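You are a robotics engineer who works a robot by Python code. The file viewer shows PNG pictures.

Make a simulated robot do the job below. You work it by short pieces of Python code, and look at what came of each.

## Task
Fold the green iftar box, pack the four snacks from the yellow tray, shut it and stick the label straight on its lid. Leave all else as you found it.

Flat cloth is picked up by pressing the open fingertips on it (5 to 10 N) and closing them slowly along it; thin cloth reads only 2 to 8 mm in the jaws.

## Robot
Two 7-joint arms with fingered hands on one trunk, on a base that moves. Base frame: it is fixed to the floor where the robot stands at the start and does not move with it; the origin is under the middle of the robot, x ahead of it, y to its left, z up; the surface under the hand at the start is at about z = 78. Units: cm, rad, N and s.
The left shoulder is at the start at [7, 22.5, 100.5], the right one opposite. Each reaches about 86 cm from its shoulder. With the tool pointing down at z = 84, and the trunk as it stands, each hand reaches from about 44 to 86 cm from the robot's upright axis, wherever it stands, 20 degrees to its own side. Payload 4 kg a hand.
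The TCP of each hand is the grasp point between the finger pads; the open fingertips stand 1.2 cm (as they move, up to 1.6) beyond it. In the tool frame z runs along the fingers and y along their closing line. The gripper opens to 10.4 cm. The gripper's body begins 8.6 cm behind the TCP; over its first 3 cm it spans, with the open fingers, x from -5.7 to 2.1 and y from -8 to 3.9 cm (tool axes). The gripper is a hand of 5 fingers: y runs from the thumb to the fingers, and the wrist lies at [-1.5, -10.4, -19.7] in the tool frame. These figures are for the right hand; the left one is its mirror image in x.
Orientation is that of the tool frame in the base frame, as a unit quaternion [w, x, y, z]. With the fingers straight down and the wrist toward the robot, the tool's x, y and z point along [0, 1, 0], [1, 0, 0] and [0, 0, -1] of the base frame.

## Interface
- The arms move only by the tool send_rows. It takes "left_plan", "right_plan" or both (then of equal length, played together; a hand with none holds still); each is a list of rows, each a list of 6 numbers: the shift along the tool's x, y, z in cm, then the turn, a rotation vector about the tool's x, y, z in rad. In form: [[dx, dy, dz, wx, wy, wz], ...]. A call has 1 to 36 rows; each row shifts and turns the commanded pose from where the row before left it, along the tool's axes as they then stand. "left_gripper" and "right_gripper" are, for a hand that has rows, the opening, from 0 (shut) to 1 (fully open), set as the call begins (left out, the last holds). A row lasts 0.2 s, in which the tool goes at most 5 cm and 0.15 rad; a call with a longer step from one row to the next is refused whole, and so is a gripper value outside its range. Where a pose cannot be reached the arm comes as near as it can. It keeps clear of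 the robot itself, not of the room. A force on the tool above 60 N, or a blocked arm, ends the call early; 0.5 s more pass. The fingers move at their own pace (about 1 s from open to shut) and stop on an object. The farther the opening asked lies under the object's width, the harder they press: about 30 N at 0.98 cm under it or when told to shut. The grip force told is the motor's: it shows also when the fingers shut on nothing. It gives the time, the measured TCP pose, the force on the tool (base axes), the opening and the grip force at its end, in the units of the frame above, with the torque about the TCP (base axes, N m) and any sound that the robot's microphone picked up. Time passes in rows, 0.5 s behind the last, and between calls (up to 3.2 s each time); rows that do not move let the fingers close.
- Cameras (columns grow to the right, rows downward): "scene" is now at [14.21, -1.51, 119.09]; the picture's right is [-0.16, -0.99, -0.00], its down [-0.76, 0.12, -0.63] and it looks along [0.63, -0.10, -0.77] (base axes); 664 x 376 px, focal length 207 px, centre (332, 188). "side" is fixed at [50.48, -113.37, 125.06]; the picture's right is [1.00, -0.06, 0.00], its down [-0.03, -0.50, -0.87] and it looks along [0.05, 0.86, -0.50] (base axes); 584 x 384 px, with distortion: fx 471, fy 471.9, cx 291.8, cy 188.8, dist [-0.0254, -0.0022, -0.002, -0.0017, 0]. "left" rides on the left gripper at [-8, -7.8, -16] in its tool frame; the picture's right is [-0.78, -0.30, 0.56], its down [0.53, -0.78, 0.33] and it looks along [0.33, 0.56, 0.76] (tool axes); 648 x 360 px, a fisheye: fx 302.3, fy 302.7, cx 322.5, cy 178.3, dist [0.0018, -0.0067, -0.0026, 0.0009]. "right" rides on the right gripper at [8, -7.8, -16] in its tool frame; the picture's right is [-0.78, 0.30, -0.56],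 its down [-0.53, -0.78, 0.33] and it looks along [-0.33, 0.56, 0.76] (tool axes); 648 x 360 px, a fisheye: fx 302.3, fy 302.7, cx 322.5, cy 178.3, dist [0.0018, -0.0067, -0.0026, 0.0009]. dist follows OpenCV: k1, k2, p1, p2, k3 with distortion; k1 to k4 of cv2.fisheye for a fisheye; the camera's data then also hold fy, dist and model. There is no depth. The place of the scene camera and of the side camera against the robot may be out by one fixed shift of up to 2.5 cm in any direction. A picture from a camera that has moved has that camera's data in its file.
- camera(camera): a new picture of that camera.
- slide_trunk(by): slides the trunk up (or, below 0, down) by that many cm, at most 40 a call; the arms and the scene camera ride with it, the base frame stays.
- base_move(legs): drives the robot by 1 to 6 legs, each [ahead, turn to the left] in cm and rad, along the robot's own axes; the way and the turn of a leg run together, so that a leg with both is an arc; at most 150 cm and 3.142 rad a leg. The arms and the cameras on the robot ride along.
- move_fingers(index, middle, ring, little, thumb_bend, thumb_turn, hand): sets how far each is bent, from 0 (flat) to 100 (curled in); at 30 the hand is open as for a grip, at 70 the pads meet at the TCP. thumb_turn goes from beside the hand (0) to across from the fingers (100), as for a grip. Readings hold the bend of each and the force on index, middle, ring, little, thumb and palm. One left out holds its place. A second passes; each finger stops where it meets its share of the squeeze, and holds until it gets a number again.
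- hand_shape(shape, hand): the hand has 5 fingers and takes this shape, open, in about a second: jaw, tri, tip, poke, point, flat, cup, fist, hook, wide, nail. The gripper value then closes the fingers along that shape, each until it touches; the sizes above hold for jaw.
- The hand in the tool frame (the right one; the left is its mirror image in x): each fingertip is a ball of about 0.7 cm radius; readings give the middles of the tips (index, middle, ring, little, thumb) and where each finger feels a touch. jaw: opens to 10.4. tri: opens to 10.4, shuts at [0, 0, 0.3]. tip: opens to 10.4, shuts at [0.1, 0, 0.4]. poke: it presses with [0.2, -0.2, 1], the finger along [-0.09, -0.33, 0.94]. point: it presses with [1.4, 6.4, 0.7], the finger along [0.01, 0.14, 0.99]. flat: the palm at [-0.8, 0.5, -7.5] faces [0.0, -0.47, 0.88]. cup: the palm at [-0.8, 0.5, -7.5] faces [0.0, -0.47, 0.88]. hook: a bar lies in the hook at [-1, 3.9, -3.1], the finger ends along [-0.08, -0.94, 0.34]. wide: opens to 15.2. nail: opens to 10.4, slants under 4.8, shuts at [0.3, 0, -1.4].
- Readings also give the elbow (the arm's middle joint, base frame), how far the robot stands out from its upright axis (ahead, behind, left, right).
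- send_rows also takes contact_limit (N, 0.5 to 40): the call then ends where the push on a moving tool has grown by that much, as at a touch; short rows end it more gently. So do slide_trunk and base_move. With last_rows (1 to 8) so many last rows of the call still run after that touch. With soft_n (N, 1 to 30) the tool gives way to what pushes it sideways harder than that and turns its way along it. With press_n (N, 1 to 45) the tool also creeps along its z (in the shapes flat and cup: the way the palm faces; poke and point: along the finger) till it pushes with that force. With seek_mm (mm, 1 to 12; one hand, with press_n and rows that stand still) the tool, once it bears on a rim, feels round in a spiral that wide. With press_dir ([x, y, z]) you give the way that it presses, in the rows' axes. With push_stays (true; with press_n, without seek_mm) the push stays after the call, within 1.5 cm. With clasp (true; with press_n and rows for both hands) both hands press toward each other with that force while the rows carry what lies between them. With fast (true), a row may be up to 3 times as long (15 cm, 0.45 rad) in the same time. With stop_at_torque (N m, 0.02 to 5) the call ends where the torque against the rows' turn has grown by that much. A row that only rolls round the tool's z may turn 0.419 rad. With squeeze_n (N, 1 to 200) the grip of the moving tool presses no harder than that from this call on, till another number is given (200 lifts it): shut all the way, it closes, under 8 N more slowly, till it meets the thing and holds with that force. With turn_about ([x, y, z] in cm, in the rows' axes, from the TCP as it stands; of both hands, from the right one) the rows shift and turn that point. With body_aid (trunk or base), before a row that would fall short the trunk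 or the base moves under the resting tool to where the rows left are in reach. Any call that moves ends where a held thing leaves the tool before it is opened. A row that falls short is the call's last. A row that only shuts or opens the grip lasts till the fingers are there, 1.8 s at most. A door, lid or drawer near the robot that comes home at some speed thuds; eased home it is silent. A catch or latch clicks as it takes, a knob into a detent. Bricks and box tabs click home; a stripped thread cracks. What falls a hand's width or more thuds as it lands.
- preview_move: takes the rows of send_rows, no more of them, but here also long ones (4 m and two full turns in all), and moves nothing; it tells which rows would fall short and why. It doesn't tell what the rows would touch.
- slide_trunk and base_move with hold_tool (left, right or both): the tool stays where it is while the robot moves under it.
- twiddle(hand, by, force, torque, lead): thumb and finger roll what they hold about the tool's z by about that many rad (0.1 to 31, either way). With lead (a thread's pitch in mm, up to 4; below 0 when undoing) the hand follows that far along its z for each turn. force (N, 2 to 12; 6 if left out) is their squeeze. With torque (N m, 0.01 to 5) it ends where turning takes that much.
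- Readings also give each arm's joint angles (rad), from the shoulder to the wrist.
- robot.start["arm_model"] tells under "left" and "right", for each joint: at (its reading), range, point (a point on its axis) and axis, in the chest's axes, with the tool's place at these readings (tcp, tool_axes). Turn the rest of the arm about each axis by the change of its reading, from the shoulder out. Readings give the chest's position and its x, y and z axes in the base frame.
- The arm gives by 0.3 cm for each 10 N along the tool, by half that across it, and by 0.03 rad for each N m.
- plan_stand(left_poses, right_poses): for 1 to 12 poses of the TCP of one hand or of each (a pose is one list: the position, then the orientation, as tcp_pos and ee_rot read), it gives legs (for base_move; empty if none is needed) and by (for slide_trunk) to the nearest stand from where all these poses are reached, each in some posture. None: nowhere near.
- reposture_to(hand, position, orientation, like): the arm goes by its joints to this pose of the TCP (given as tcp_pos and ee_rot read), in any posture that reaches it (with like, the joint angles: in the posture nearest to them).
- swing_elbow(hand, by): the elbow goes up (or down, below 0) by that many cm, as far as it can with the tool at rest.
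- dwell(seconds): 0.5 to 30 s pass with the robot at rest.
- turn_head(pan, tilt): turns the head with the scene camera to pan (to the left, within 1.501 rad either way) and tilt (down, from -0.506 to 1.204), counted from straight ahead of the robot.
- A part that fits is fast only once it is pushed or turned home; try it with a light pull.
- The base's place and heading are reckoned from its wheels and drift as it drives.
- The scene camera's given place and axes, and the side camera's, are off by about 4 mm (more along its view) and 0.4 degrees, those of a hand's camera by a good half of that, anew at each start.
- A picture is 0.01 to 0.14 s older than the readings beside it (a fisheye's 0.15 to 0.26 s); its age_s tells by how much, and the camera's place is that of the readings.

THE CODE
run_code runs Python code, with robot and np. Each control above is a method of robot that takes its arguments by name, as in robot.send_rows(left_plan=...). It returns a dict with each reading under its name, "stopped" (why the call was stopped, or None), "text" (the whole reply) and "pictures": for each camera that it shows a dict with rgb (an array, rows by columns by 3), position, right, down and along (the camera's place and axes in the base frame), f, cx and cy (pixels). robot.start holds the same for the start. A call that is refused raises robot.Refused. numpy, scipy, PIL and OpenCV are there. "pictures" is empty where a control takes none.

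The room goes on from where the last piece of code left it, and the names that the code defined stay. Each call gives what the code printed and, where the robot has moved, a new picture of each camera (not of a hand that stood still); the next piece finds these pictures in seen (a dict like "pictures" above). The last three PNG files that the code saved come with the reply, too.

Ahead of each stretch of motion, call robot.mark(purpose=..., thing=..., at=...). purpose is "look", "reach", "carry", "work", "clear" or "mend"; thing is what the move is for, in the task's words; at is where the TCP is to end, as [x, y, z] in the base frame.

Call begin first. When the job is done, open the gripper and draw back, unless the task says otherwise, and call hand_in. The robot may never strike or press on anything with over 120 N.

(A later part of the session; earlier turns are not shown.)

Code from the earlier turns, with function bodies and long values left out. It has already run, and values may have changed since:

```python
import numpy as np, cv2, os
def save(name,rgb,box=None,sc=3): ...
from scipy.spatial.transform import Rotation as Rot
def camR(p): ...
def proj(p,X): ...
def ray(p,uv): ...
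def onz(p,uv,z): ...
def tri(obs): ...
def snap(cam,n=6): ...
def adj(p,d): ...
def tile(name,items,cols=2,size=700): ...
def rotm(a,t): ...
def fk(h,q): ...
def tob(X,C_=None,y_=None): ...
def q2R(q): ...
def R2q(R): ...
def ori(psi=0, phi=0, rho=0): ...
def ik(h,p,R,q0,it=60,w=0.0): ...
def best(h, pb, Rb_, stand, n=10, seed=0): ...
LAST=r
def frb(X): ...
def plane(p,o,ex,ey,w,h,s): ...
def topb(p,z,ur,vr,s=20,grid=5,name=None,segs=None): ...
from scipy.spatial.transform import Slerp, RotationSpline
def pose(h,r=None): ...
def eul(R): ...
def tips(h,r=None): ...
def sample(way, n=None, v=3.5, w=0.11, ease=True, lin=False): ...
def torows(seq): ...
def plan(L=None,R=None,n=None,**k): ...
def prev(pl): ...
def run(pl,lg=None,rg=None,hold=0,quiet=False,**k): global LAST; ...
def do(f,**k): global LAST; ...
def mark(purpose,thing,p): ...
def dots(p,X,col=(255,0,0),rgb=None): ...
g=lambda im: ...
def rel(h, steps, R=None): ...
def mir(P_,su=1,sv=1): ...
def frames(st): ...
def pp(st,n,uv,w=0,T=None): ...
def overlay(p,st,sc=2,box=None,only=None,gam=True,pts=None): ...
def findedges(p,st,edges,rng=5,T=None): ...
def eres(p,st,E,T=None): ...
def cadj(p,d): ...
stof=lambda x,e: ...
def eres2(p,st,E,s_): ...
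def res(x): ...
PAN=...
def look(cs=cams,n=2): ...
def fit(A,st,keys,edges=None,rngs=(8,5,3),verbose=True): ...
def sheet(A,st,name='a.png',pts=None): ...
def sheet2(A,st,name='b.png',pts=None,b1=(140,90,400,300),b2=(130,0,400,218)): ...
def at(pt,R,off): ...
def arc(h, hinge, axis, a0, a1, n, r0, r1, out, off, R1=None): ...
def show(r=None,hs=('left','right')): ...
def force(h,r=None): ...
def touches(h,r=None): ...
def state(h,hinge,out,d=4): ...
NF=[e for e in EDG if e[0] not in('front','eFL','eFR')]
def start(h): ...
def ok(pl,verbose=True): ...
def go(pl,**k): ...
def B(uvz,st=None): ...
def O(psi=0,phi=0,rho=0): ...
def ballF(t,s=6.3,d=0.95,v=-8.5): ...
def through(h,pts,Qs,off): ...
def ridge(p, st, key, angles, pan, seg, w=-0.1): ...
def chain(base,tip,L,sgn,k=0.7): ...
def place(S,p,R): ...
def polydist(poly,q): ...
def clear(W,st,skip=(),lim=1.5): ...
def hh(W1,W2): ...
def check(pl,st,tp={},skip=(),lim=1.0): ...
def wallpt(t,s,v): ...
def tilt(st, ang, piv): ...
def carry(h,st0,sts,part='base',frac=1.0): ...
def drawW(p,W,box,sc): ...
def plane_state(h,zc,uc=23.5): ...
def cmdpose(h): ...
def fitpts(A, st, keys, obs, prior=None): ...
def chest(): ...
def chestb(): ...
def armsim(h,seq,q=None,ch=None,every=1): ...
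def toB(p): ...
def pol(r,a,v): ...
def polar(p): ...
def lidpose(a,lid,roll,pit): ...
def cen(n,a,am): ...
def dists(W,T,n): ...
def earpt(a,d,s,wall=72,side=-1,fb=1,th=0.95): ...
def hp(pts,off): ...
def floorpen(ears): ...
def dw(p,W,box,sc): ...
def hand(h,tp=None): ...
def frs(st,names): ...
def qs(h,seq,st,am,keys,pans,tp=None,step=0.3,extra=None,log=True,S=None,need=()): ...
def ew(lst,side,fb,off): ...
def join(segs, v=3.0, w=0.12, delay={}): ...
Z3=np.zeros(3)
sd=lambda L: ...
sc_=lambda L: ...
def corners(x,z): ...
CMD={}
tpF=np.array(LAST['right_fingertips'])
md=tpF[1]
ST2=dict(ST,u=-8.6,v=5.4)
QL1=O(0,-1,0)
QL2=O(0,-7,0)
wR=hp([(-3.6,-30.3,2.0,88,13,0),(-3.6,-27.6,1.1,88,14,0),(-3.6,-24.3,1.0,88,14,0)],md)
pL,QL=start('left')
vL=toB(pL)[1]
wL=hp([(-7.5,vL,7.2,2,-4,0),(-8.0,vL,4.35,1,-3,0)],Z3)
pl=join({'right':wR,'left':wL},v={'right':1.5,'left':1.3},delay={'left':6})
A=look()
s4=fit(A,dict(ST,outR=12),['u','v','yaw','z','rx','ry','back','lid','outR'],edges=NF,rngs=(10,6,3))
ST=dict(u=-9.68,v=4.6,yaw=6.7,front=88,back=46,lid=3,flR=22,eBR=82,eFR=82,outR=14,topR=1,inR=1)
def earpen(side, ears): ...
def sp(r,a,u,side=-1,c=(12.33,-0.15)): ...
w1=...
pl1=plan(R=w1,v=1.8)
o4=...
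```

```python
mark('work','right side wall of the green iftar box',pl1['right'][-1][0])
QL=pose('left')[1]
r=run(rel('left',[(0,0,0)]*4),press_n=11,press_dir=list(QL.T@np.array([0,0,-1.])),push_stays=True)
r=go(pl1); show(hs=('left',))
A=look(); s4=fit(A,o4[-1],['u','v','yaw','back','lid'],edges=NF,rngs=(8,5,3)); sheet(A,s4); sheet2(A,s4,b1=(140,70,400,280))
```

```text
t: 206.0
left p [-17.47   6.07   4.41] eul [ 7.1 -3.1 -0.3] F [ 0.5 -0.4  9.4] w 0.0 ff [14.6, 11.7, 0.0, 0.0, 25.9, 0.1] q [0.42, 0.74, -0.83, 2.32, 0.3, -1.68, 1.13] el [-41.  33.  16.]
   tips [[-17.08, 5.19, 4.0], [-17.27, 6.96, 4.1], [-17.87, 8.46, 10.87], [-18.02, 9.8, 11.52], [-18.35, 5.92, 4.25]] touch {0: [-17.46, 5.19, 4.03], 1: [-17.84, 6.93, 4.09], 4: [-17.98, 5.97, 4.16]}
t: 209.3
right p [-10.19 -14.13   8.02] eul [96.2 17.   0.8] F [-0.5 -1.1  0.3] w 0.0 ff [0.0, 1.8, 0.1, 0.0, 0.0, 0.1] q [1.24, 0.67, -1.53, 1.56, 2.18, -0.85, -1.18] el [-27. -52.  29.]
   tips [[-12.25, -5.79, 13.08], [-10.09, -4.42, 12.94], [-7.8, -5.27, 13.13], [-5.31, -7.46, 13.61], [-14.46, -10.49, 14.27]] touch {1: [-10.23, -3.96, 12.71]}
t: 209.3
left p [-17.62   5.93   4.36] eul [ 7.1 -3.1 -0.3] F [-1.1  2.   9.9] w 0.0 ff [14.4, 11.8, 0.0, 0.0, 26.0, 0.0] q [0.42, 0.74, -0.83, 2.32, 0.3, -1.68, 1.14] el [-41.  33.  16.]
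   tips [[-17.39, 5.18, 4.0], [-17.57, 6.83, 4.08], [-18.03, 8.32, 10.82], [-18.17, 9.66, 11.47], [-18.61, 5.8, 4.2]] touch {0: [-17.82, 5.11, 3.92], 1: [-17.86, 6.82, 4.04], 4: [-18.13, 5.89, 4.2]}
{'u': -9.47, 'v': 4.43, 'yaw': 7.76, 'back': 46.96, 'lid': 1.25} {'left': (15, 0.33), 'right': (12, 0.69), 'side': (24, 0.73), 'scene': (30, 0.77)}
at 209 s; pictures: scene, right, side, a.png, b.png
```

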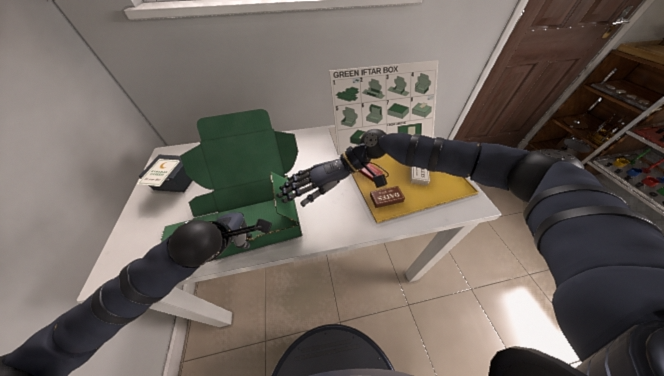

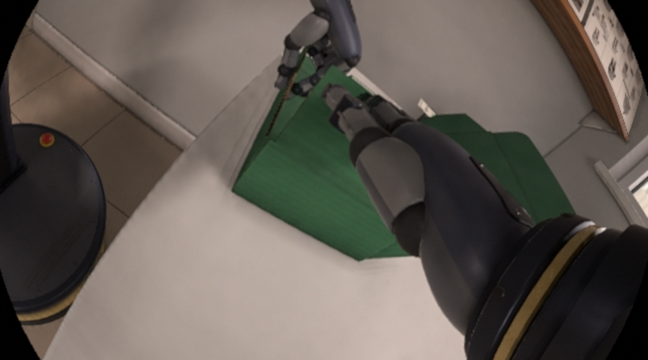

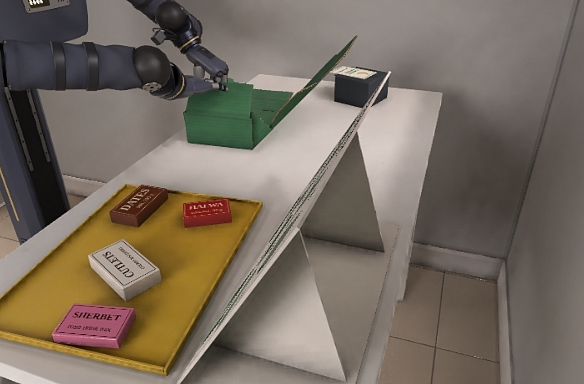

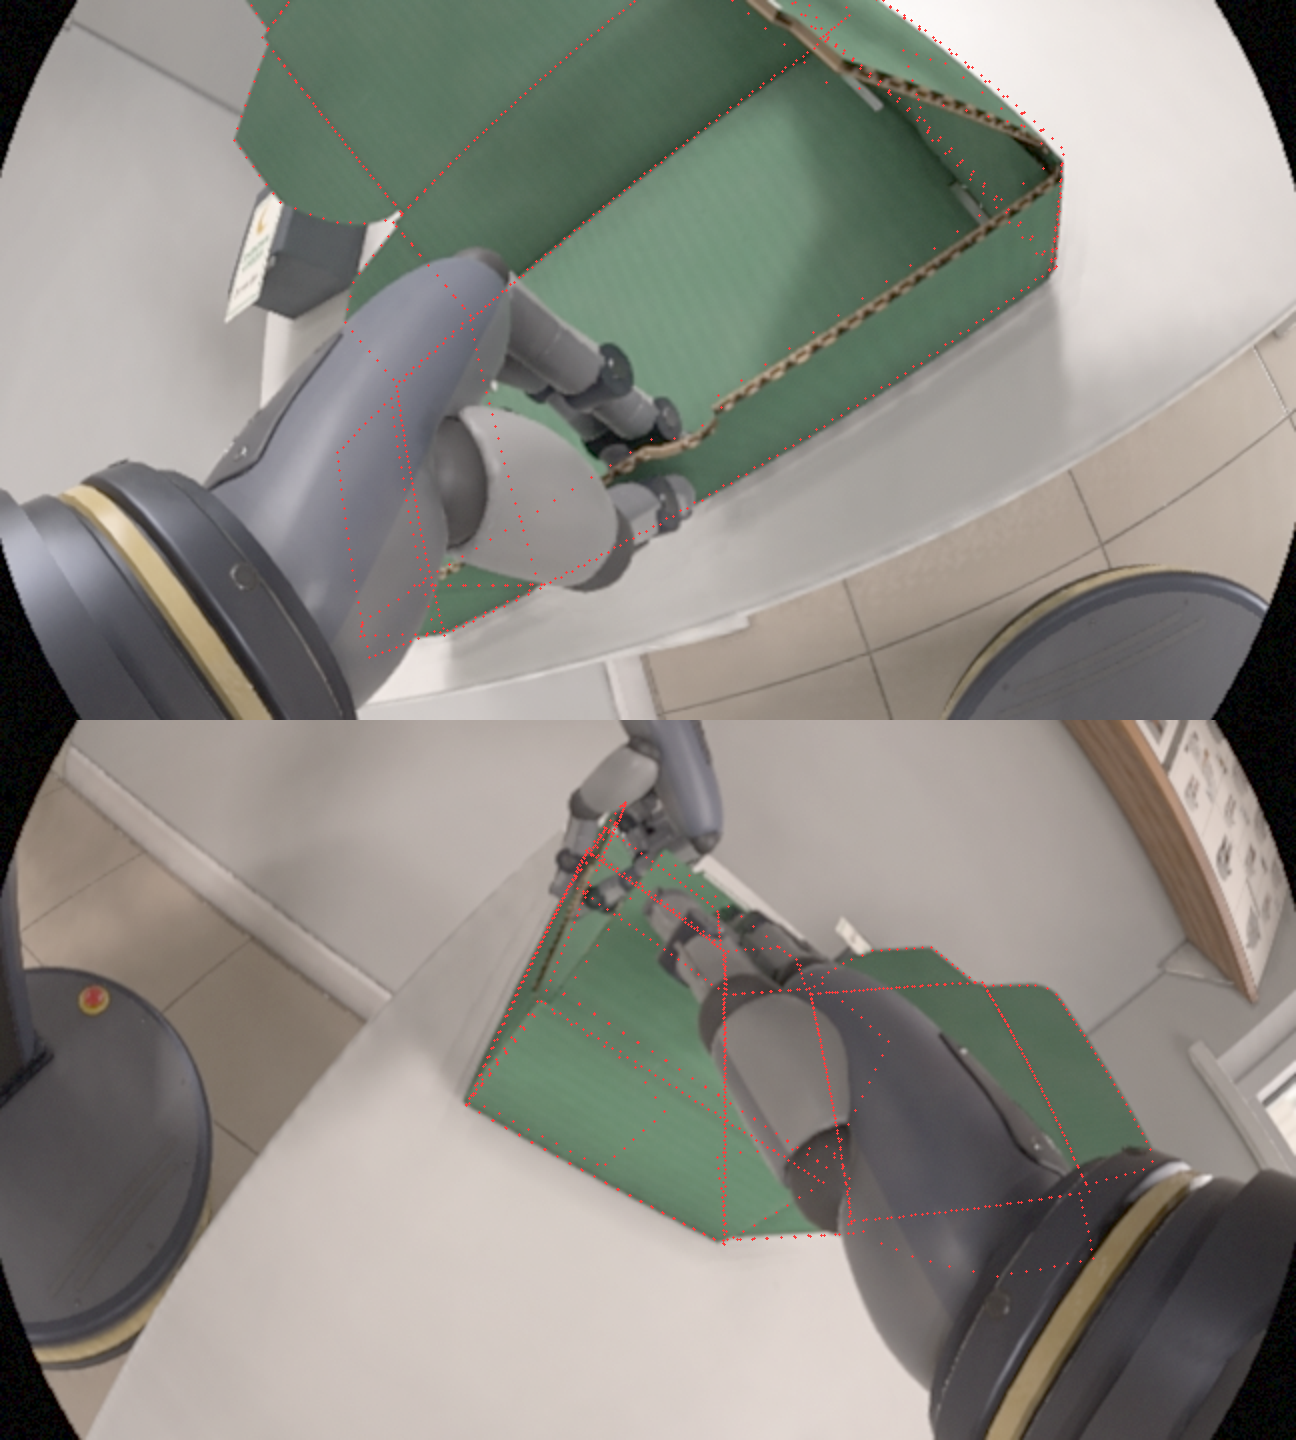

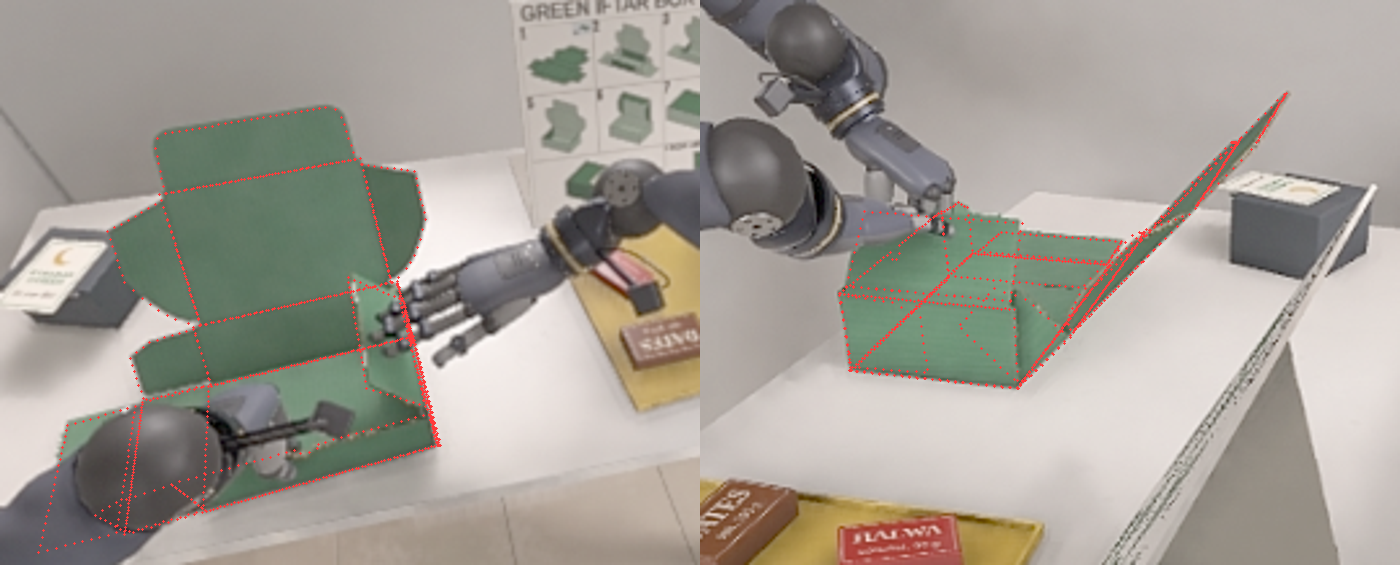

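```python
ST=dict(u=-9.5,v=4.45,yaw=7.6,front=88,back=47,lid=1,flR=22,eBR=90,eFR=90,outR=90,topR=28,inR=12)
CMD['right']=None; print(eul(start('right')[1]),eul(pose('right')[1]),start('right')[0]-pose('right')[0])
tpF=np.array(LAST['right_fingertips']); ix=tpF[0]; md=tpF[1]; print(tpF.tolist())
def lp(r,a,v): return (7.96+r*np.cos(np.radians(a)),v,-0.15+r*np.sin(np.radians(a)))
w2=hp([(-3.0,-15.5,13.0,88,18,0),(1.5,-22.0,12.5,84,19,0),(10.5,-22.3,11.3,76,21,0),(17.8,-19.3,9.2,68,23,0),lp(13.8,42,-14.6)+(68,24,0),lp(14.2,56,-14.3)+(72,24,0),lp(15,74,-14.3)+(76,24,0)],ix)
pl2=plan(R=w2,v=2.2)
o5,am5=qs('right',pl2['right'],ST,{'eFR':150,'eBR':150,'outR':90,'topR':30,'inR':12,'back':89,'flR':42},['outR','topR','back','flR'],['outR','topR','inR','flR','lid','back'],tp=tpF)
armsim('right',pl2['right'],every=4); print(ok(pl2))
```

```text
[96.15578631 17.01488386  0.78511643] [96.15578631 17.01488386  0.78511643] [ 0.16606236  0.07138709 -0.18627356]
[[1.22, 9.61, -2.33], [-1.08, 10.67, -1.9], [-3.26, 9.69, -2.43], [-5.49, 7.5, -3.63], [3.94, 5.71, -4.73]]
1 {'outR': 89, 'topR': 23, 'back': 47, 'flR': 22} [('inR', 'middle', (-1.5, -25.8))] {}
2 {'outR': 83, 'topR': 22, 'back': 48, 'flR': 22} [('inR', 'middle', (-1.4, -25.6))] {}
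3 {'outR': 77, 'topR': 21, 'back': 47, 'flR': 22} [('inR', 'middle', (-1.1, -25.6))] {}
4 {'outR': 70, 'topR': 20, 'back': 47, 'flR': 22} [('inR', 'middle', (-0.7, -25.8))] {}
5 {'outR': 63, 'topR': 18, 'back': 47, 'flR': 22} [('inR', 'middle', (0.1, -26.2))] {}
6 {'outR': 54, 'topR': 17, 'back': 47, 'flR': 22} [('inR', 'middle', (1.2, -26.9))] {}
7 {'outR': 49, 'topR': 16, 'back': 47, 'flR': 22} [] {}
8 {'outR': 49, 'topR': 16, 'back': 47, 'flR': 22} [] {}
9 {'outR': 49, 'topR': 16, 'back': 47, 'flR': 22} [] {}
10 {'outR': 49, 'topR': 16, 'back': 47, 'flR': 22} [] {}
11 {'outR': 49, 'topR': 16, 'back': 47, 'flR': 22} [] {}
12 {'outR': 49, 'topR': 16, 'back': 47, 'flR': 22} [] {}
13 {'outR': 49, 'topR': 16, 'back': 47, 'flR': 22} [] {}
14 {'outR': 49, 'topR': 16, 'back': 47, 'flR': 22} [] {}
15 {'outR': 49, 'topR': 16, 'back': 47, 'flR': 22} [] {}
16 {'outR': 49, 'topR': 16, 'back': 47, 'flR': 22} [] {}
17 {'outR': 49, 'topR': 16, 'back': 47, 'flR': 22} [] {}
18 {'outR': 49, 'topR': 16, 'back': 47, 'flR': 22} [] {}
19 {'outR': 49, 'topR': 16, 'back': 54, 'flR': 25} [('flR', 'index', (22.5, -16.9))] {}
20 {'outR': 48, 'topR': 16, 'back': 61, 'flR': 25} [('flR', 'index', (22.4, -14.1))] {}
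21 {'outR': 49, 'topR': 16, 'back': 66, 'flR': 26} [('flR', 'index', (22.7, -14.2))] {}
22 {'outR': 48, 'topR': 16, 'back': 71, 'flR': 27} [('flR', 'index', (23.0, -14.2))] {}
0 [1.23, 0.67, -1.53, 1.55, 2.18, -0.84, -1.19] err 0.0 sw 48.5 el [-27. -52.  29.] wr [ -7. -30.  24.]
4 [1.2, 0.76, -1.47, 1.49, 2.25, -0.94, -1.33] err 0.0 sw 49.7 el [-29. -55.  29.] wr [ -5. -35.  23.]
8 [1.18, 0.75, -1.42, 1.25, 2.34, -1.07, -1.47] err 0.0 sw 54.3 el [-29. -54.  29.] wr [ -2. -42.  22.]
12 [1.18, 0.5, -1.37, 0.78, 2.39, -1.1, -1.56] err 0.0 sw 60.7 el [-25. -47.  27.] wr [  5. -41.  20.]
16 [1.18, 0.22, -1.34, 0.43, 2.41, -1.04, -1.61] err 0.0 sw 63.4 el [-22. -39.  26.] wr [  7. -35.  17.]
20 [1.2, 0.36, -1.37, 0.76, 2.39, -0.99, -1.49] err 0.0 sw 60.9 el [-23. -43.  27.] wr [  6. -33.  20.]
22 [1.21, 0.44, -1.39, 0.91, 2.38, -0.98, -1.44] err 0.0 sw 59.2 el [-24. -46.  28.] wr [  4. -34.  22.]
True
at 209 s; pictures: scene, side
```

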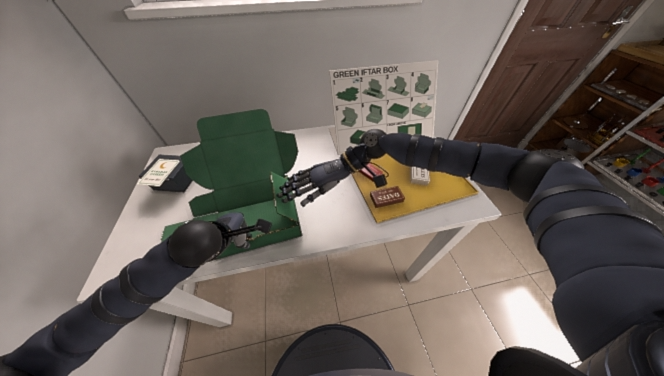

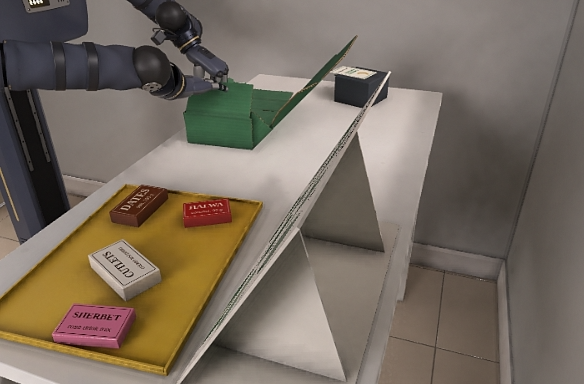

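```python
def tp_(r,b,u,side=-1,c=(12.3,7.2)): return (u,side*(c[0]-r*np.sin(np.radians(b))),c[1]+r*np.cos(np.radians(b)))
print(toB(tips('right')[1]))
w2=hp([tp_(6.2,52,-1.3)+(90,11,0),tp_(6.1,76,-1.3)+(90,3,0),tp_(6.0,101,-1.3)+(90,-5,0)],md)
pl2=plan(R=w2,v=1.4,w=0.07)
o5,am5=qs('right',pl2['right'],ST,{'eFR':150,'eBR':150,'outR':90,'topR':30,'inR':12},['outR','topR','inR','eFR'],['outR','topR','inR'],tp=tpF,extra=earpen('R',['eFR']),need=['eFR'])
armsim('right',pl2['right'],every=4); print(ok(pl2)); print(hh(place(hand('right',tpF),*pl2['right'][-1]),place(hand('left'),*pose('left'))))
```

```text
[-1.75501575 -8.70944836 12.94382898]
1 {'outR': 90, 'topR': 37, 'inR': 11, 'eFR': 90} [('inR', 'middle', (-1.4, -26.0))] {}
2 {'outR': 90, 'topR': 47, 'inR': 11, 'eFR': 90} [('inR', 'middle', (-1.3, -25.8))] {}
3 {'outR': 90, 'topR': 58, 'inR': 11, 'eFR': 90} [('inR', 'middle', (-1.3, -25.7))] {}
4 {'outR': 90, 'topR': 70, 'inR': 11, 'eFR': 90} [('inR', 'middle', (-1.3, -25.7))] {}
5 {'outR': 88, 'topR': 83, 'inR': 11, 'eFR': 90} [('inR', 'middle', (-1.3, -25.9))] {}
6 {'outR': 77, 'topR': 100, 'inR': 12, 'eFR': 89} [('inR', 'middle', (-1.3, -27.3))] {}
7 {'outR': 70, 'topR': 108, 'inR': 11, 'eFR': 88} [('inR', 'index', (-3.6, -27.1))] {}
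0 [1.23, 0.67, -1.53, 1.55, 2.18, -0.84, -1.19] err 0.0 sw 48.5 el [-27. -52.  29.] wr [ -7. -30.  24.]
4 [1.37, 0.55, -1.68, 1.54, 1.99, -0.85, -0.97] err 0.0 sw 48.8 el [-24. -49.  32.] wr [ -7. -24.  25.]
7 [1.44, 0.47, -1.78, 1.53, 1.88, -0.87, -0.82] err 0.0 sw 48.9 el [-23. -47.  34.] wr [ -7. -21.  26.]
True
(8.0, 'index', 'index')
at 209 s; pictures: scene, side
```

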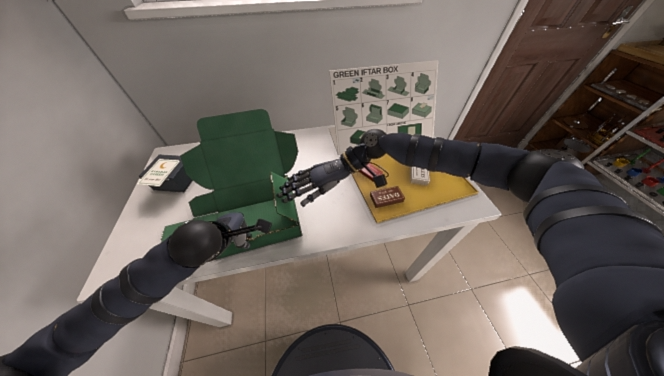

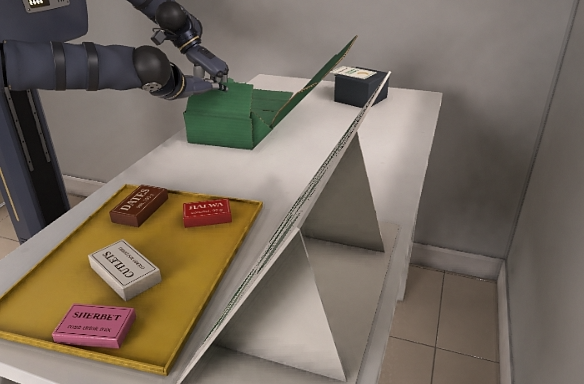

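```python
w2=hp([tp_(6.0,52,-1.3)+(90,11,0),tp_(5.7,74,-1.3)+(90,3,0),tp_(5.4,96,-1.3)+(90,-4,0)],md)
pl2=plan(R=w2,v=1.3,w=0.07)
mark('work','right inner wall of the green iftar box',pl2['right'][-1][0])
r=go(pl2); show(hs=('left',)); print(toB(tips('right')[1]))
A=look(); s4=fit(A,dict(ST,outR=85,topR=95,inR=12,eBR=120),['u','v','yaw','back','lid'],edges=NF,rngs=(8,5,3)); sheet(A,s4); sheet2(A,s4,b1=(140,70,400,280))
```

```text
t: 211.2
right p [ -9.76 -13.44   5.85] eul [97.4 -3.9 -0.2] F [-2.   1.8  3.5] w 0.0 ff [0.0, 3.5, 0.0, 0.0, 0.0, 0.0] q [1.44, 0.5, -1.76, 1.55, 1.89, -0.88, -0.84] el [-23. -48.  34.]
   tips [[-12.23, -3.93, 7.51], [-10.17, -2.68, 7.12], [-7.71, -3.12, 7.57], [-5.32, -5.06, 8.97], [-14.45, -7.98, 10.17]] touch {1: [-10.15, -2.72, 6.52]}
t: 211.2
left p [-17.64   5.97   4.38] eul [ 7.1 -3.1 -0.3] F [ 0.3  1.4 10.2] w 0.0 ff [13.9, 12.3, 0.0, 0.0, 25.3, 0.0] q [0.42, 0.74, -0.83, 2.31, 0.3, -1.68, 1.14] el [-41.  33.  16.]
   tips [[-17.41, 5.22, 4.02], [-17.6, 6.84, 4.14], [-18.04, 8.35, 10.84], [-18.19, 9.7, 11.49], [-18.63, 5.83, 4.22]] touch {0: [-17.76, 5.15, 3.89], 1: [-17.99, 6.7, 4.01], 4: [-18.12, 5.91, 4.2]}
[-1.60949153 -6.97636339  7.1223927 ]
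{'u': -9.79, 'v': 4.7, 'yaw': 6.78, 'back': 47.54, 'lid': 1.53} {'left': (19, 0.52), 'right': (25, 0.4), 'side': (27, 0.73), 'scene': (30, 0.75)}
at 211 s; pictures: scene, right, side, a.png, b.png
```

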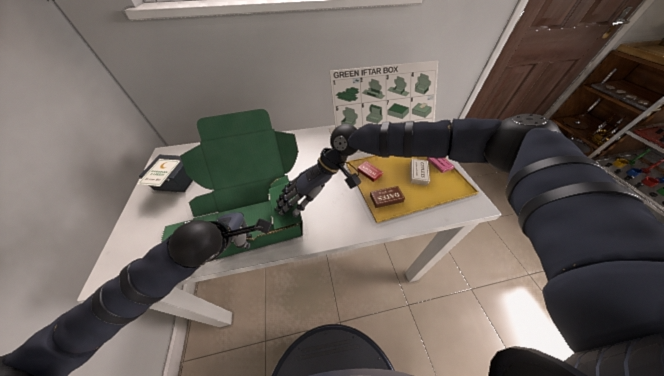

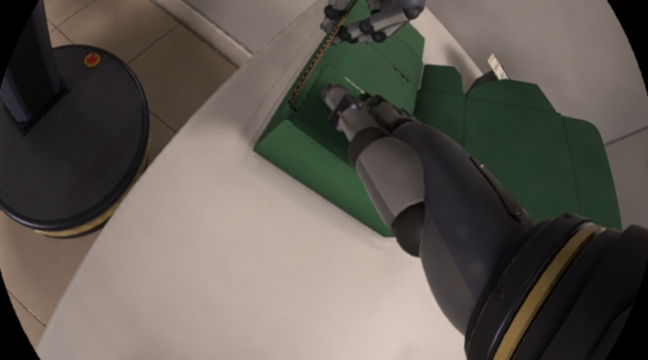

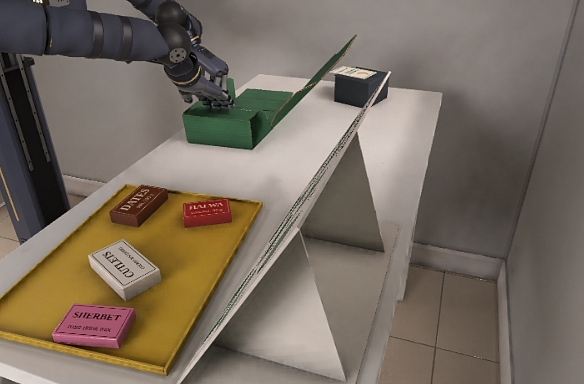

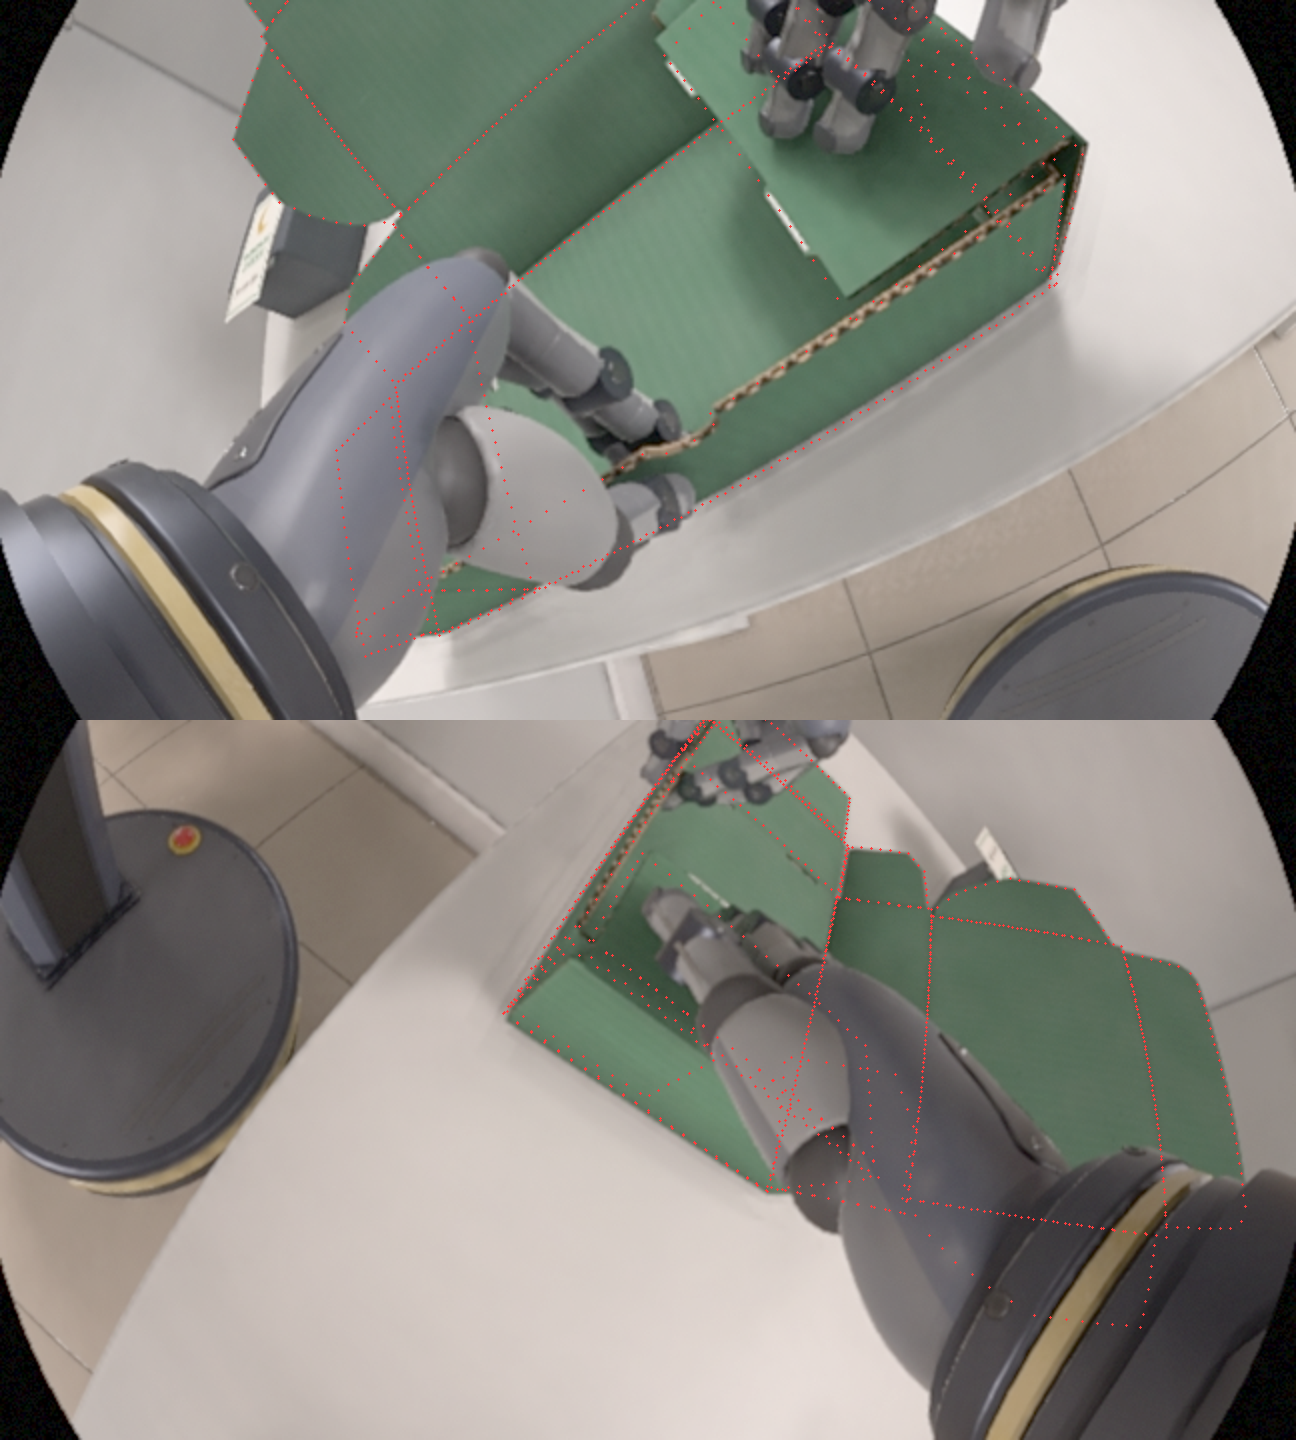

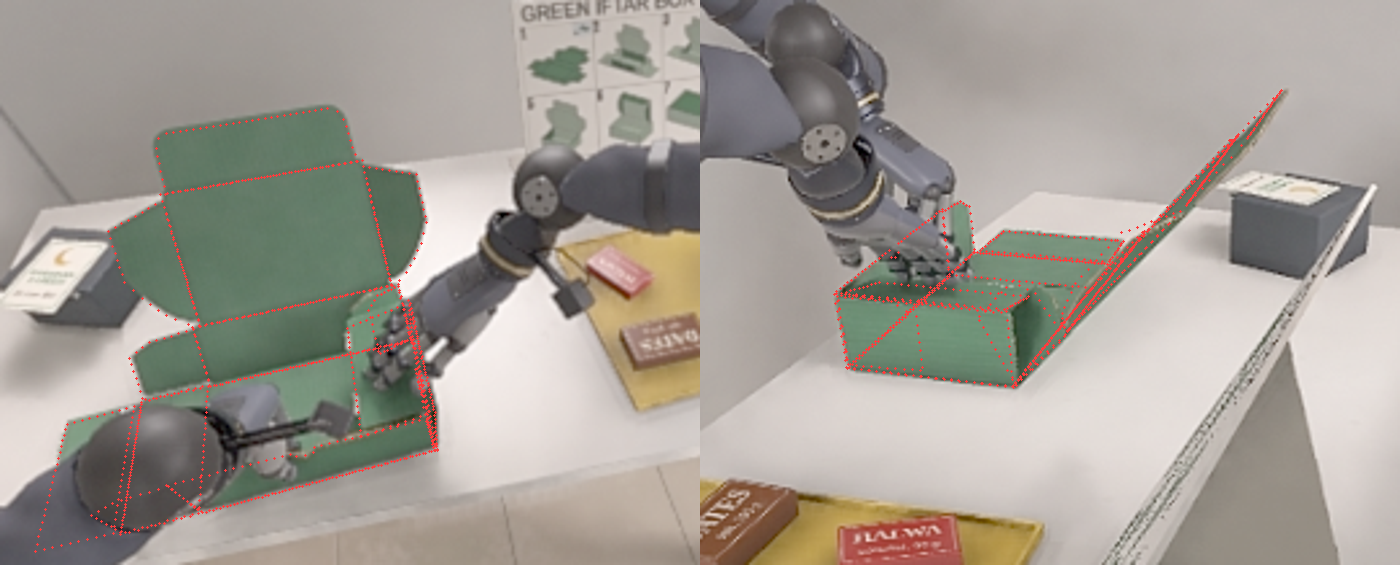

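```python
ST=dict(u=-9.75,v=4.68,yaw=6.8,front=75,back=47.5,lid=1.5,flR=22,eBR=82,eFR=82,outR=49,topR=48,inR=11)
def jawtips(h,o):
    a=np.array([[0.6,5.9,0.3],[-1.1,5.9,0.4],[-2.8,6,0],[-4.3,5.7,-1.9],[0,-6,0.2]]); b=np.array([[0.6,0.7,0.4],[-1.1,0.7,0.4],[-2.7,0.8,0],[-4.2,1,-1.2],[0,-0.8,0.3]])
    t=b+(a-b)*o
    if h=='left': t[:,0]*=-1
    return t
def lidgrip(st,r,v,tilt_,pan='lid',back=0,extra=0):
    # left hand from the lid's left side: y = the lid's outer normal, z inward (tilted down the lid by tilt_)
    R_,t_=frames(st)[pan]; y=-R_[:,2]; a=np.radians(tilt_); z=-R_[:,1]*np.cos(a)-R_[:,0]*np.sin(a); Q=np.c_[np.cross(y,z),y,z]
    p=R_@np.array([7.96+r,v,-0.11])+t_-back*z
    return p,rotm(-R_[:,1],np.radians(extra))@Q
gL=lidgrip(ST,17.5,10.8,15); preL=lidgrip(ST,19.5,10.8,15,back=9.5); print(gL[0],preL[0],eul(gL[1]))
pL,QL=start('left'); CMD['left']=None; pL,QL=start('left')
Qmid=Slerp([0,1],Rot.from_matrix([QL,preL[1]]))([0.12,0.55]).as_matrix()
wL=[(pL+[0,0,1.2],QL),(pL+[0.3,1,7],Qmid[0]),(np.array([-8,19,17.]),Qmid[1]),preL]
wR=hp([(-1.3,-8.0,10.8,90,4,0),(-1.3,-12,12.7,90,10,0),(-1.3,-17,13.0,90,16,0),(-1.3,-21.5,15,90,20,0)],md)
pl=join({'right':wR,'left':wL},v={'right':2.0,'left':2.8},delay={'left':8})
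armsim('left',pl['left'],every=3); check({'left':pl['left'][8:]},ST,{'left':jawtips('left',0.8)},lim=1.5); print(ok(pl))
seq=sample([preL,gL],v=2); check({'left':seq},ST,{'left':jawtips('left',0.6)},lim=1.5)
q=armsim('left',pl['left'][::3]+seq+[lidgrip(dict(ST,back=a),17.5,10.8,15) for a in (60,75,90)],every=100)
```

```text
[ 8.42359441 17.72358066 12.92602421] [10.24173066 27.1816835  16.29110889] [ 74.58379639 -73.41977088 -46.80207974]
0 [0.41, 0.73, -0.84, 2.3, 0.29, -1.66, 1.14] err 0.0 sw 29.9 el [-41.  33.  16.] wr [-27.   6.  24.]
3 [0.41, 0.73, -0.84, 2.3, 0.29, -1.66, 1.14] err 0.0 sw 29.9 el [-41.  33.  16.] wr [-27.   6.  24.]
6 [0.41, 0.73, -0.84, 2.3, 0.29, -1.66, 1.14] err 0.0 sw 29.9 el [-41.  33.  16.] wr [-27.   6.  24.]
9 [0.44, 0.73, -0.81, 2.32, 0.33, -1.7, 1.14] err 0.0 sw 29.2 el [-41.  33.  16.] wr [-27.   7.  26.]
12 [0.47, 0.78, -0.58, 2.37, 0.64, -1.74, 1.18] err 0.0 sw 27.9 el [-40.  34.  18.] wr [-26.  11.  32.]
15 [0.4, 0.91, -0.24, 2.17, 1.05, -1.57, 1.11] err 0.0 sw 33.4 el [-43.  38.  20.] wr [-21.  21.  35.]
18 [0.47, 0.89, -0.11, 1.75, 1.32, -1.51, 0.93] err 0.0 sw 44.2 el [-41.  37.  21.] wr [-14.  32.  34.]
21 [0.68, 0.78, -0.14, 1.27, 1.41, -1.53, 0.79] err 0.0 sw 53.9 el [-36.  35.  21.] wr [-7. 40. 31.]
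24 [1.01, 0.64, -0.2, 0.63, 1.41, -1.54, 0.58] err 0.0 sw 62.1 el [-29.  31.  26.] wr [-1. 44. 28.]
26 [1.24, 0.57, -0.23, 0.19, 1.38, -1.48, 0.43] err 1.3 sw 64.1 el [-25.  29.  31.] wr [ 1. 45. 26.]
14 {'l': {'flL': (1.1, 'index')}} 
15 {'l': {'flL': (0.4, 'index')}} 
PREVIEW: left hand would fall short: row 26 (row 26: the arm is stretched; short by 1.6 cm and 0.052 rad; no clear posture reaches the last pose from here; it does with the base 10.0 cm ahead and 0.0 to the left; it does with the tool turned by [0.279, -0.244, 0.384] rad about the base axes; with body_aid the robot looks for a place from which the rows are in reach)
False
6 {'l': {'flL': (1.0, 'palm')}} 
0 [0.41, 0.73, -0.84, 2.3, 0.29, -1.66, 1.14] err 0.0 sw 29.9 el [-41.  33.  16.] wr [-27.   6.  24.]
18 [1.1, 0.49, 0.05, 0.03, 1.66, -1.7, -0.51] err 11.8 sw 64.1 el [-26.  27.  27.] wr [-2. 42. 14.]
at 211 s; pictures: scene, side
```

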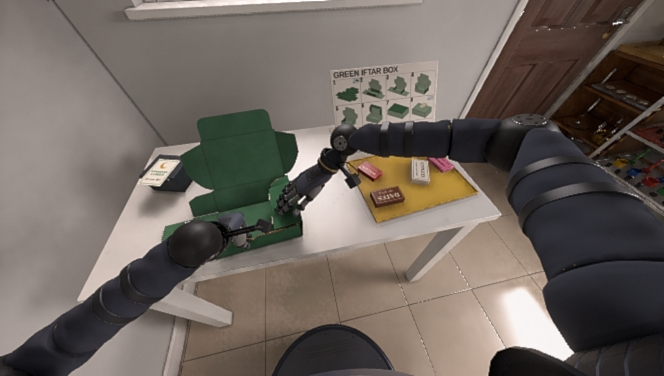

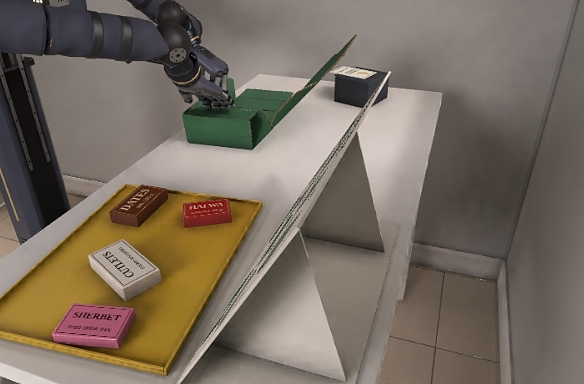

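```python
def lidgrip(st,r,v,tilt_,back=0,extra=0,swing=0,dy=0,pan='lid'):
    R_,t_=frames(st)[pan]; y=-R_[:,2]; a=np.radians(tilt_); z=-R_[:,1]*np.cos(a)-R_[:,0]*np.sin(a); Q=np.c_[np.cross(y,z),y,z]
    Q=rotm(-R_[:,1],np.radians(extra))@Q@rotm([1,0,0],-np.radians(swing))
    return R_@np.array([7.96+r,v+back,-0.11-dy])+t_,Q
gL=lidgrip(ST,16.5,11.0,10,swing=6); preL=lidgrip(ST,18,11.0,12,back=7.0,swing=22,dy=-1.0,extra=10); print(gL[0],preL[0],preL[1].round(2))
Qmid=Slerp([0,1],Rot.from_matrix([QL,preL[1]]))([0.12,0.6]).as_matrix()
wL=[(pL+[0,0,1.2],QL),(pL+[0.3,1,7],Qmid[0]),(np.array([-9,20,16.]),Qmid[1]),lidgrip(ST,18,11,12,back=9,swing=24,dy=-7,extra=14),preL]
pl=join({'right':wR,'left':wL},v={'right':2.0,'left':2.8},delay={'left':8})
q=armsim('left',pl['left'],every=3); check({'left':pl['left'][8:]},ST,{'left':jawtips('left',0.8)},lim=1.5); print(ok(pl))
seq=sample([preL,gL],v=2); check({'left':seq},ST,{'left':jawtips('left',0.8)},lim=1.5)
q=armsim('left',seq+[lidgrip(dict(ST,back=a),16.5,11,10,swing=6) for a in (60,75,90)],q=q,every=2)
```

```text
[ 7.74846963 17.84449377 12.17131463] [ 7.14740725 24.8224117  13.95943803] [[-0.52  0.79  0.33]
 [ 0.15  0.46 -0.87]
 [-0.84 -0.41 -0.36]]
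0 [0.41, 0.73, -0.84, 2.3, 0.29, -1.66, 1.14] err 0.0 sw 29.9 el [-41.  33.  16.] wr [-27.   6.  24.]
3 [0.41, 0.73, -0.84, 2.3, 0.29, -1.66, 1.14] err 0.0 sw 29.9 el [-41.  33.  16.] wr [-27.   6.  24.]
6 [0.41, 0.73, -0.84, 2.3, 0.29, -1.66, 1.14] err 0.0 sw 29.9 el [-41.  33.  16.] wr [-27.   6.  24.]
9 [0.44, 0.73, -0.81, 2.33, 0.32, -1.7, 1.14] err 0.0 sw 29.1 el [-41.  33.  16.] wr [-27.   7.  26.]
12 [0.45, 0.79, -0.6, 2.41, 0.54, -1.72, 1.21] err 0.0 sw 26.8 el [-41.  34.  18.] wr [-27.  10.  31.]
15 [0.24, 0.98, -0.21, 2.31, 0.86, -1.41, 1.24] err 0.0 sw 29.7 el [-46.  39.  21.] wr [-25.  20.  33.]
18 [0.11, 1.0, 0.05, 2.01, 1.16, -1.17, 1.14] err 0.0 sw 37.7 el [-49.  40.  21.] wr [-21.  31.  32.]
21 [0.25, 0.88, 0.07, 1.69, 1.29, -1.05, 1.07] err 0.0 sw 45.4 el [-46.  37.  19.] wr [-16.  37.  29.]
24 [0.43, 0.77, -0.02, 1.45, 1.3, -1.02, 1.04] err 0.0 sw 50.5 el [-41.  35.  18.] wr [-11.  38.  26.]
26 [0.52, 0.7, -0.09, 1.31, 1.29, -1.02, 0.98] err 0.0 sw 53.3 el [-38.  33.  18.] wr [-8. 37. 24.]
18 {'l': {'disp': (1.3, 'little')}} 
True
5 {'l': {'flL': (1.0, 'palm')}} 
0 [0.52, 0.7, -0.09, 1.31, 1.29, -1.02, 0.98] err 0.0 sw 53.3 el [-38.  33.  18.] wr [-8. 37. 24.]
2 [0.59, 0.66, -0.12, 1.22, 1.36, -1.11, 0.95] err 0.0 sw 54.8 el [-36.  32.  18.] wr [-6. 37. 23.]
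4 [0.68, 0.6, -0.17, 1.08, 1.42, -1.21, 0.92] err 0.0 sw 57.0 el [-34.  30.  18.] wr [-4. 36. 22.]
6 [0.51, 0.61, -0.08, 1.3, 1.49, -1.12, 0.84] err 0.0 sw 53.5 el [-38.  31.  16.] wr [-7. 35. 22.]
8 [0.1, 0.53, 0.2, 1.67, 1.69, -0.9, 0.34] err 0.0 sw 45.8 el [-48.  29.  11.] wr [-18.  33.  18.]
at 211 s; pictures: scene, side
```

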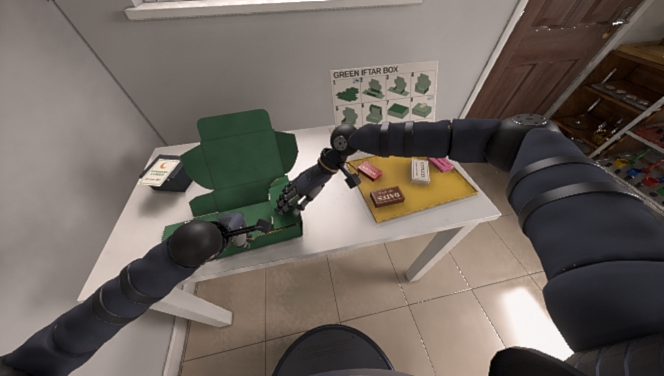

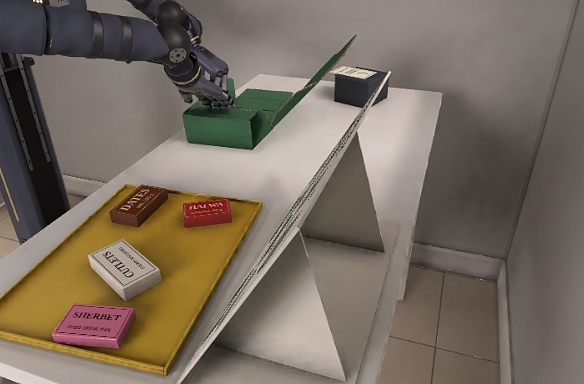

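```python
plR=plan(R=wR,v=2.0)
mark('clear','right inner wall of the green iftar box',plR['right'][-1][0])
r=go(plR); keepR=CMD['right']
wL=[(pL+[0,0,1.0],QL),(pL+[0.3,1,7],Qmid[0]),(np.array([-9,19,17.]),Qmid[1]),lidgrip(ST,19,11,12,back=8.5,swing=24,dy=-7,extra=14)]
pl=plan(L=wL,v=2.8); check(pl,ST,{'left':jawtips('left',0.8)},lim=1.5)
mark('reach','lid of the green iftar box',pl['left'][-1][0])
r=go(pl,lg=0.8); keepL=CMD['left']
r=do('hand_shape',shape='jaw',hand='left'); r=do('hand_shape',shape='jaw',hand='right'); show(); CMD={'left':keepL,'right':keepR}
A=look(); s4=fit(A,ST,['u','v','yaw','back','lid'],edges=NF,rngs=(8,5,3)); sheet(A,s4); sheet2(A,s4,b1=(140,70,400,280))
```

```text
t: 214.0
right p [ -8.41 -26.25   9.68] eul [96.9 19.5 -0.2] F [-0.2 -0.5 -0.2] w 0.0 ff [0.1, 0.0, 0.1, 0.2, 0.0, 0.0] q [1.21, 0.88, -1.44, 1.46, 2.36, -1.09, -1.46] el [-31. -58.  30.]
   tips [[-10.63, -18.18, 15.08], [-8.49, -16.82, 15.06], [-6.1, -17.45, 15.23], [-3.68, -19.78, 15.63], [-12.8, -22.95, 16.03]] touch {}
t: 217.7
left p [ 3.12 25.84 18.7 ] eul [ 71.4 -43.3 -60.4] F [-0.8 -0.   0. ] w 8.36 ff [0.0, 0.1, 0.0, 0.0, 0.0, 0.0] q [0.35, 0.76, 0.08, 1.58, 1.25, -1.05, 1.09] el [-42.  35.  17.]
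   tips [[7.55, 27.77, 17.67], [6.69, 28.03, 16.1], [-0.72, 30.59, 18.79], [-1.65, 31.27, 18.1], [-0.7, 23.16, 20.32]] touch {}
t: 219.5
left p [ 3.08 25.82 18.71] eul [ 70.9 -42.8 -60.2] F [ 1.2  0.1 -0.8] w 10.34 ff [0.1, 0.0, 0.0, 0.1, 0.0, 0.0] q [0.35, 0.76, 0.08, 1.58, 1.25, -1.05, 1.1] el [-42.  35.  17.]
   tips [[8.1, 28.38, 17.22], [7.3, 28.62, 15.52], [6.48, 29.2, 14.29], [4.79, 30.81, 13.84], [-1.65, 22.6, 20.68]] touch {}
right p [ -8.47 -26.23   9.53] eul [96.9 19.5 -0.1] F [-0.6 -0.7  0.6] w 9.93 ff [0.0, 0.0, 0.1, 0.0, 0.1, 0.0] q [1.21, 0.88, -1.44, 1.46, 2.36, -1.09, -1.46] el [-31. -58.  30.]
   tips [[-9.91, -20.2, 11.67], [-8.11, -20.06, 11.25], [-6.48, -19.95, 11.77], [-4.6, -20.76, 13.51], [-8.47, -31.15, 7.35]] touch {}
{'u': -9.89, 'v': 3.92, 'yaw': 6.25, 'back': 59.13, 'lid': -18.17} {'left': (1, 0.23), 'right': (2, 1.52), 'side': (7, 0.47), 'scene': (9, 1.54)}
at 219 s; pictures: scene, right, left, side, a.png, b.png
```

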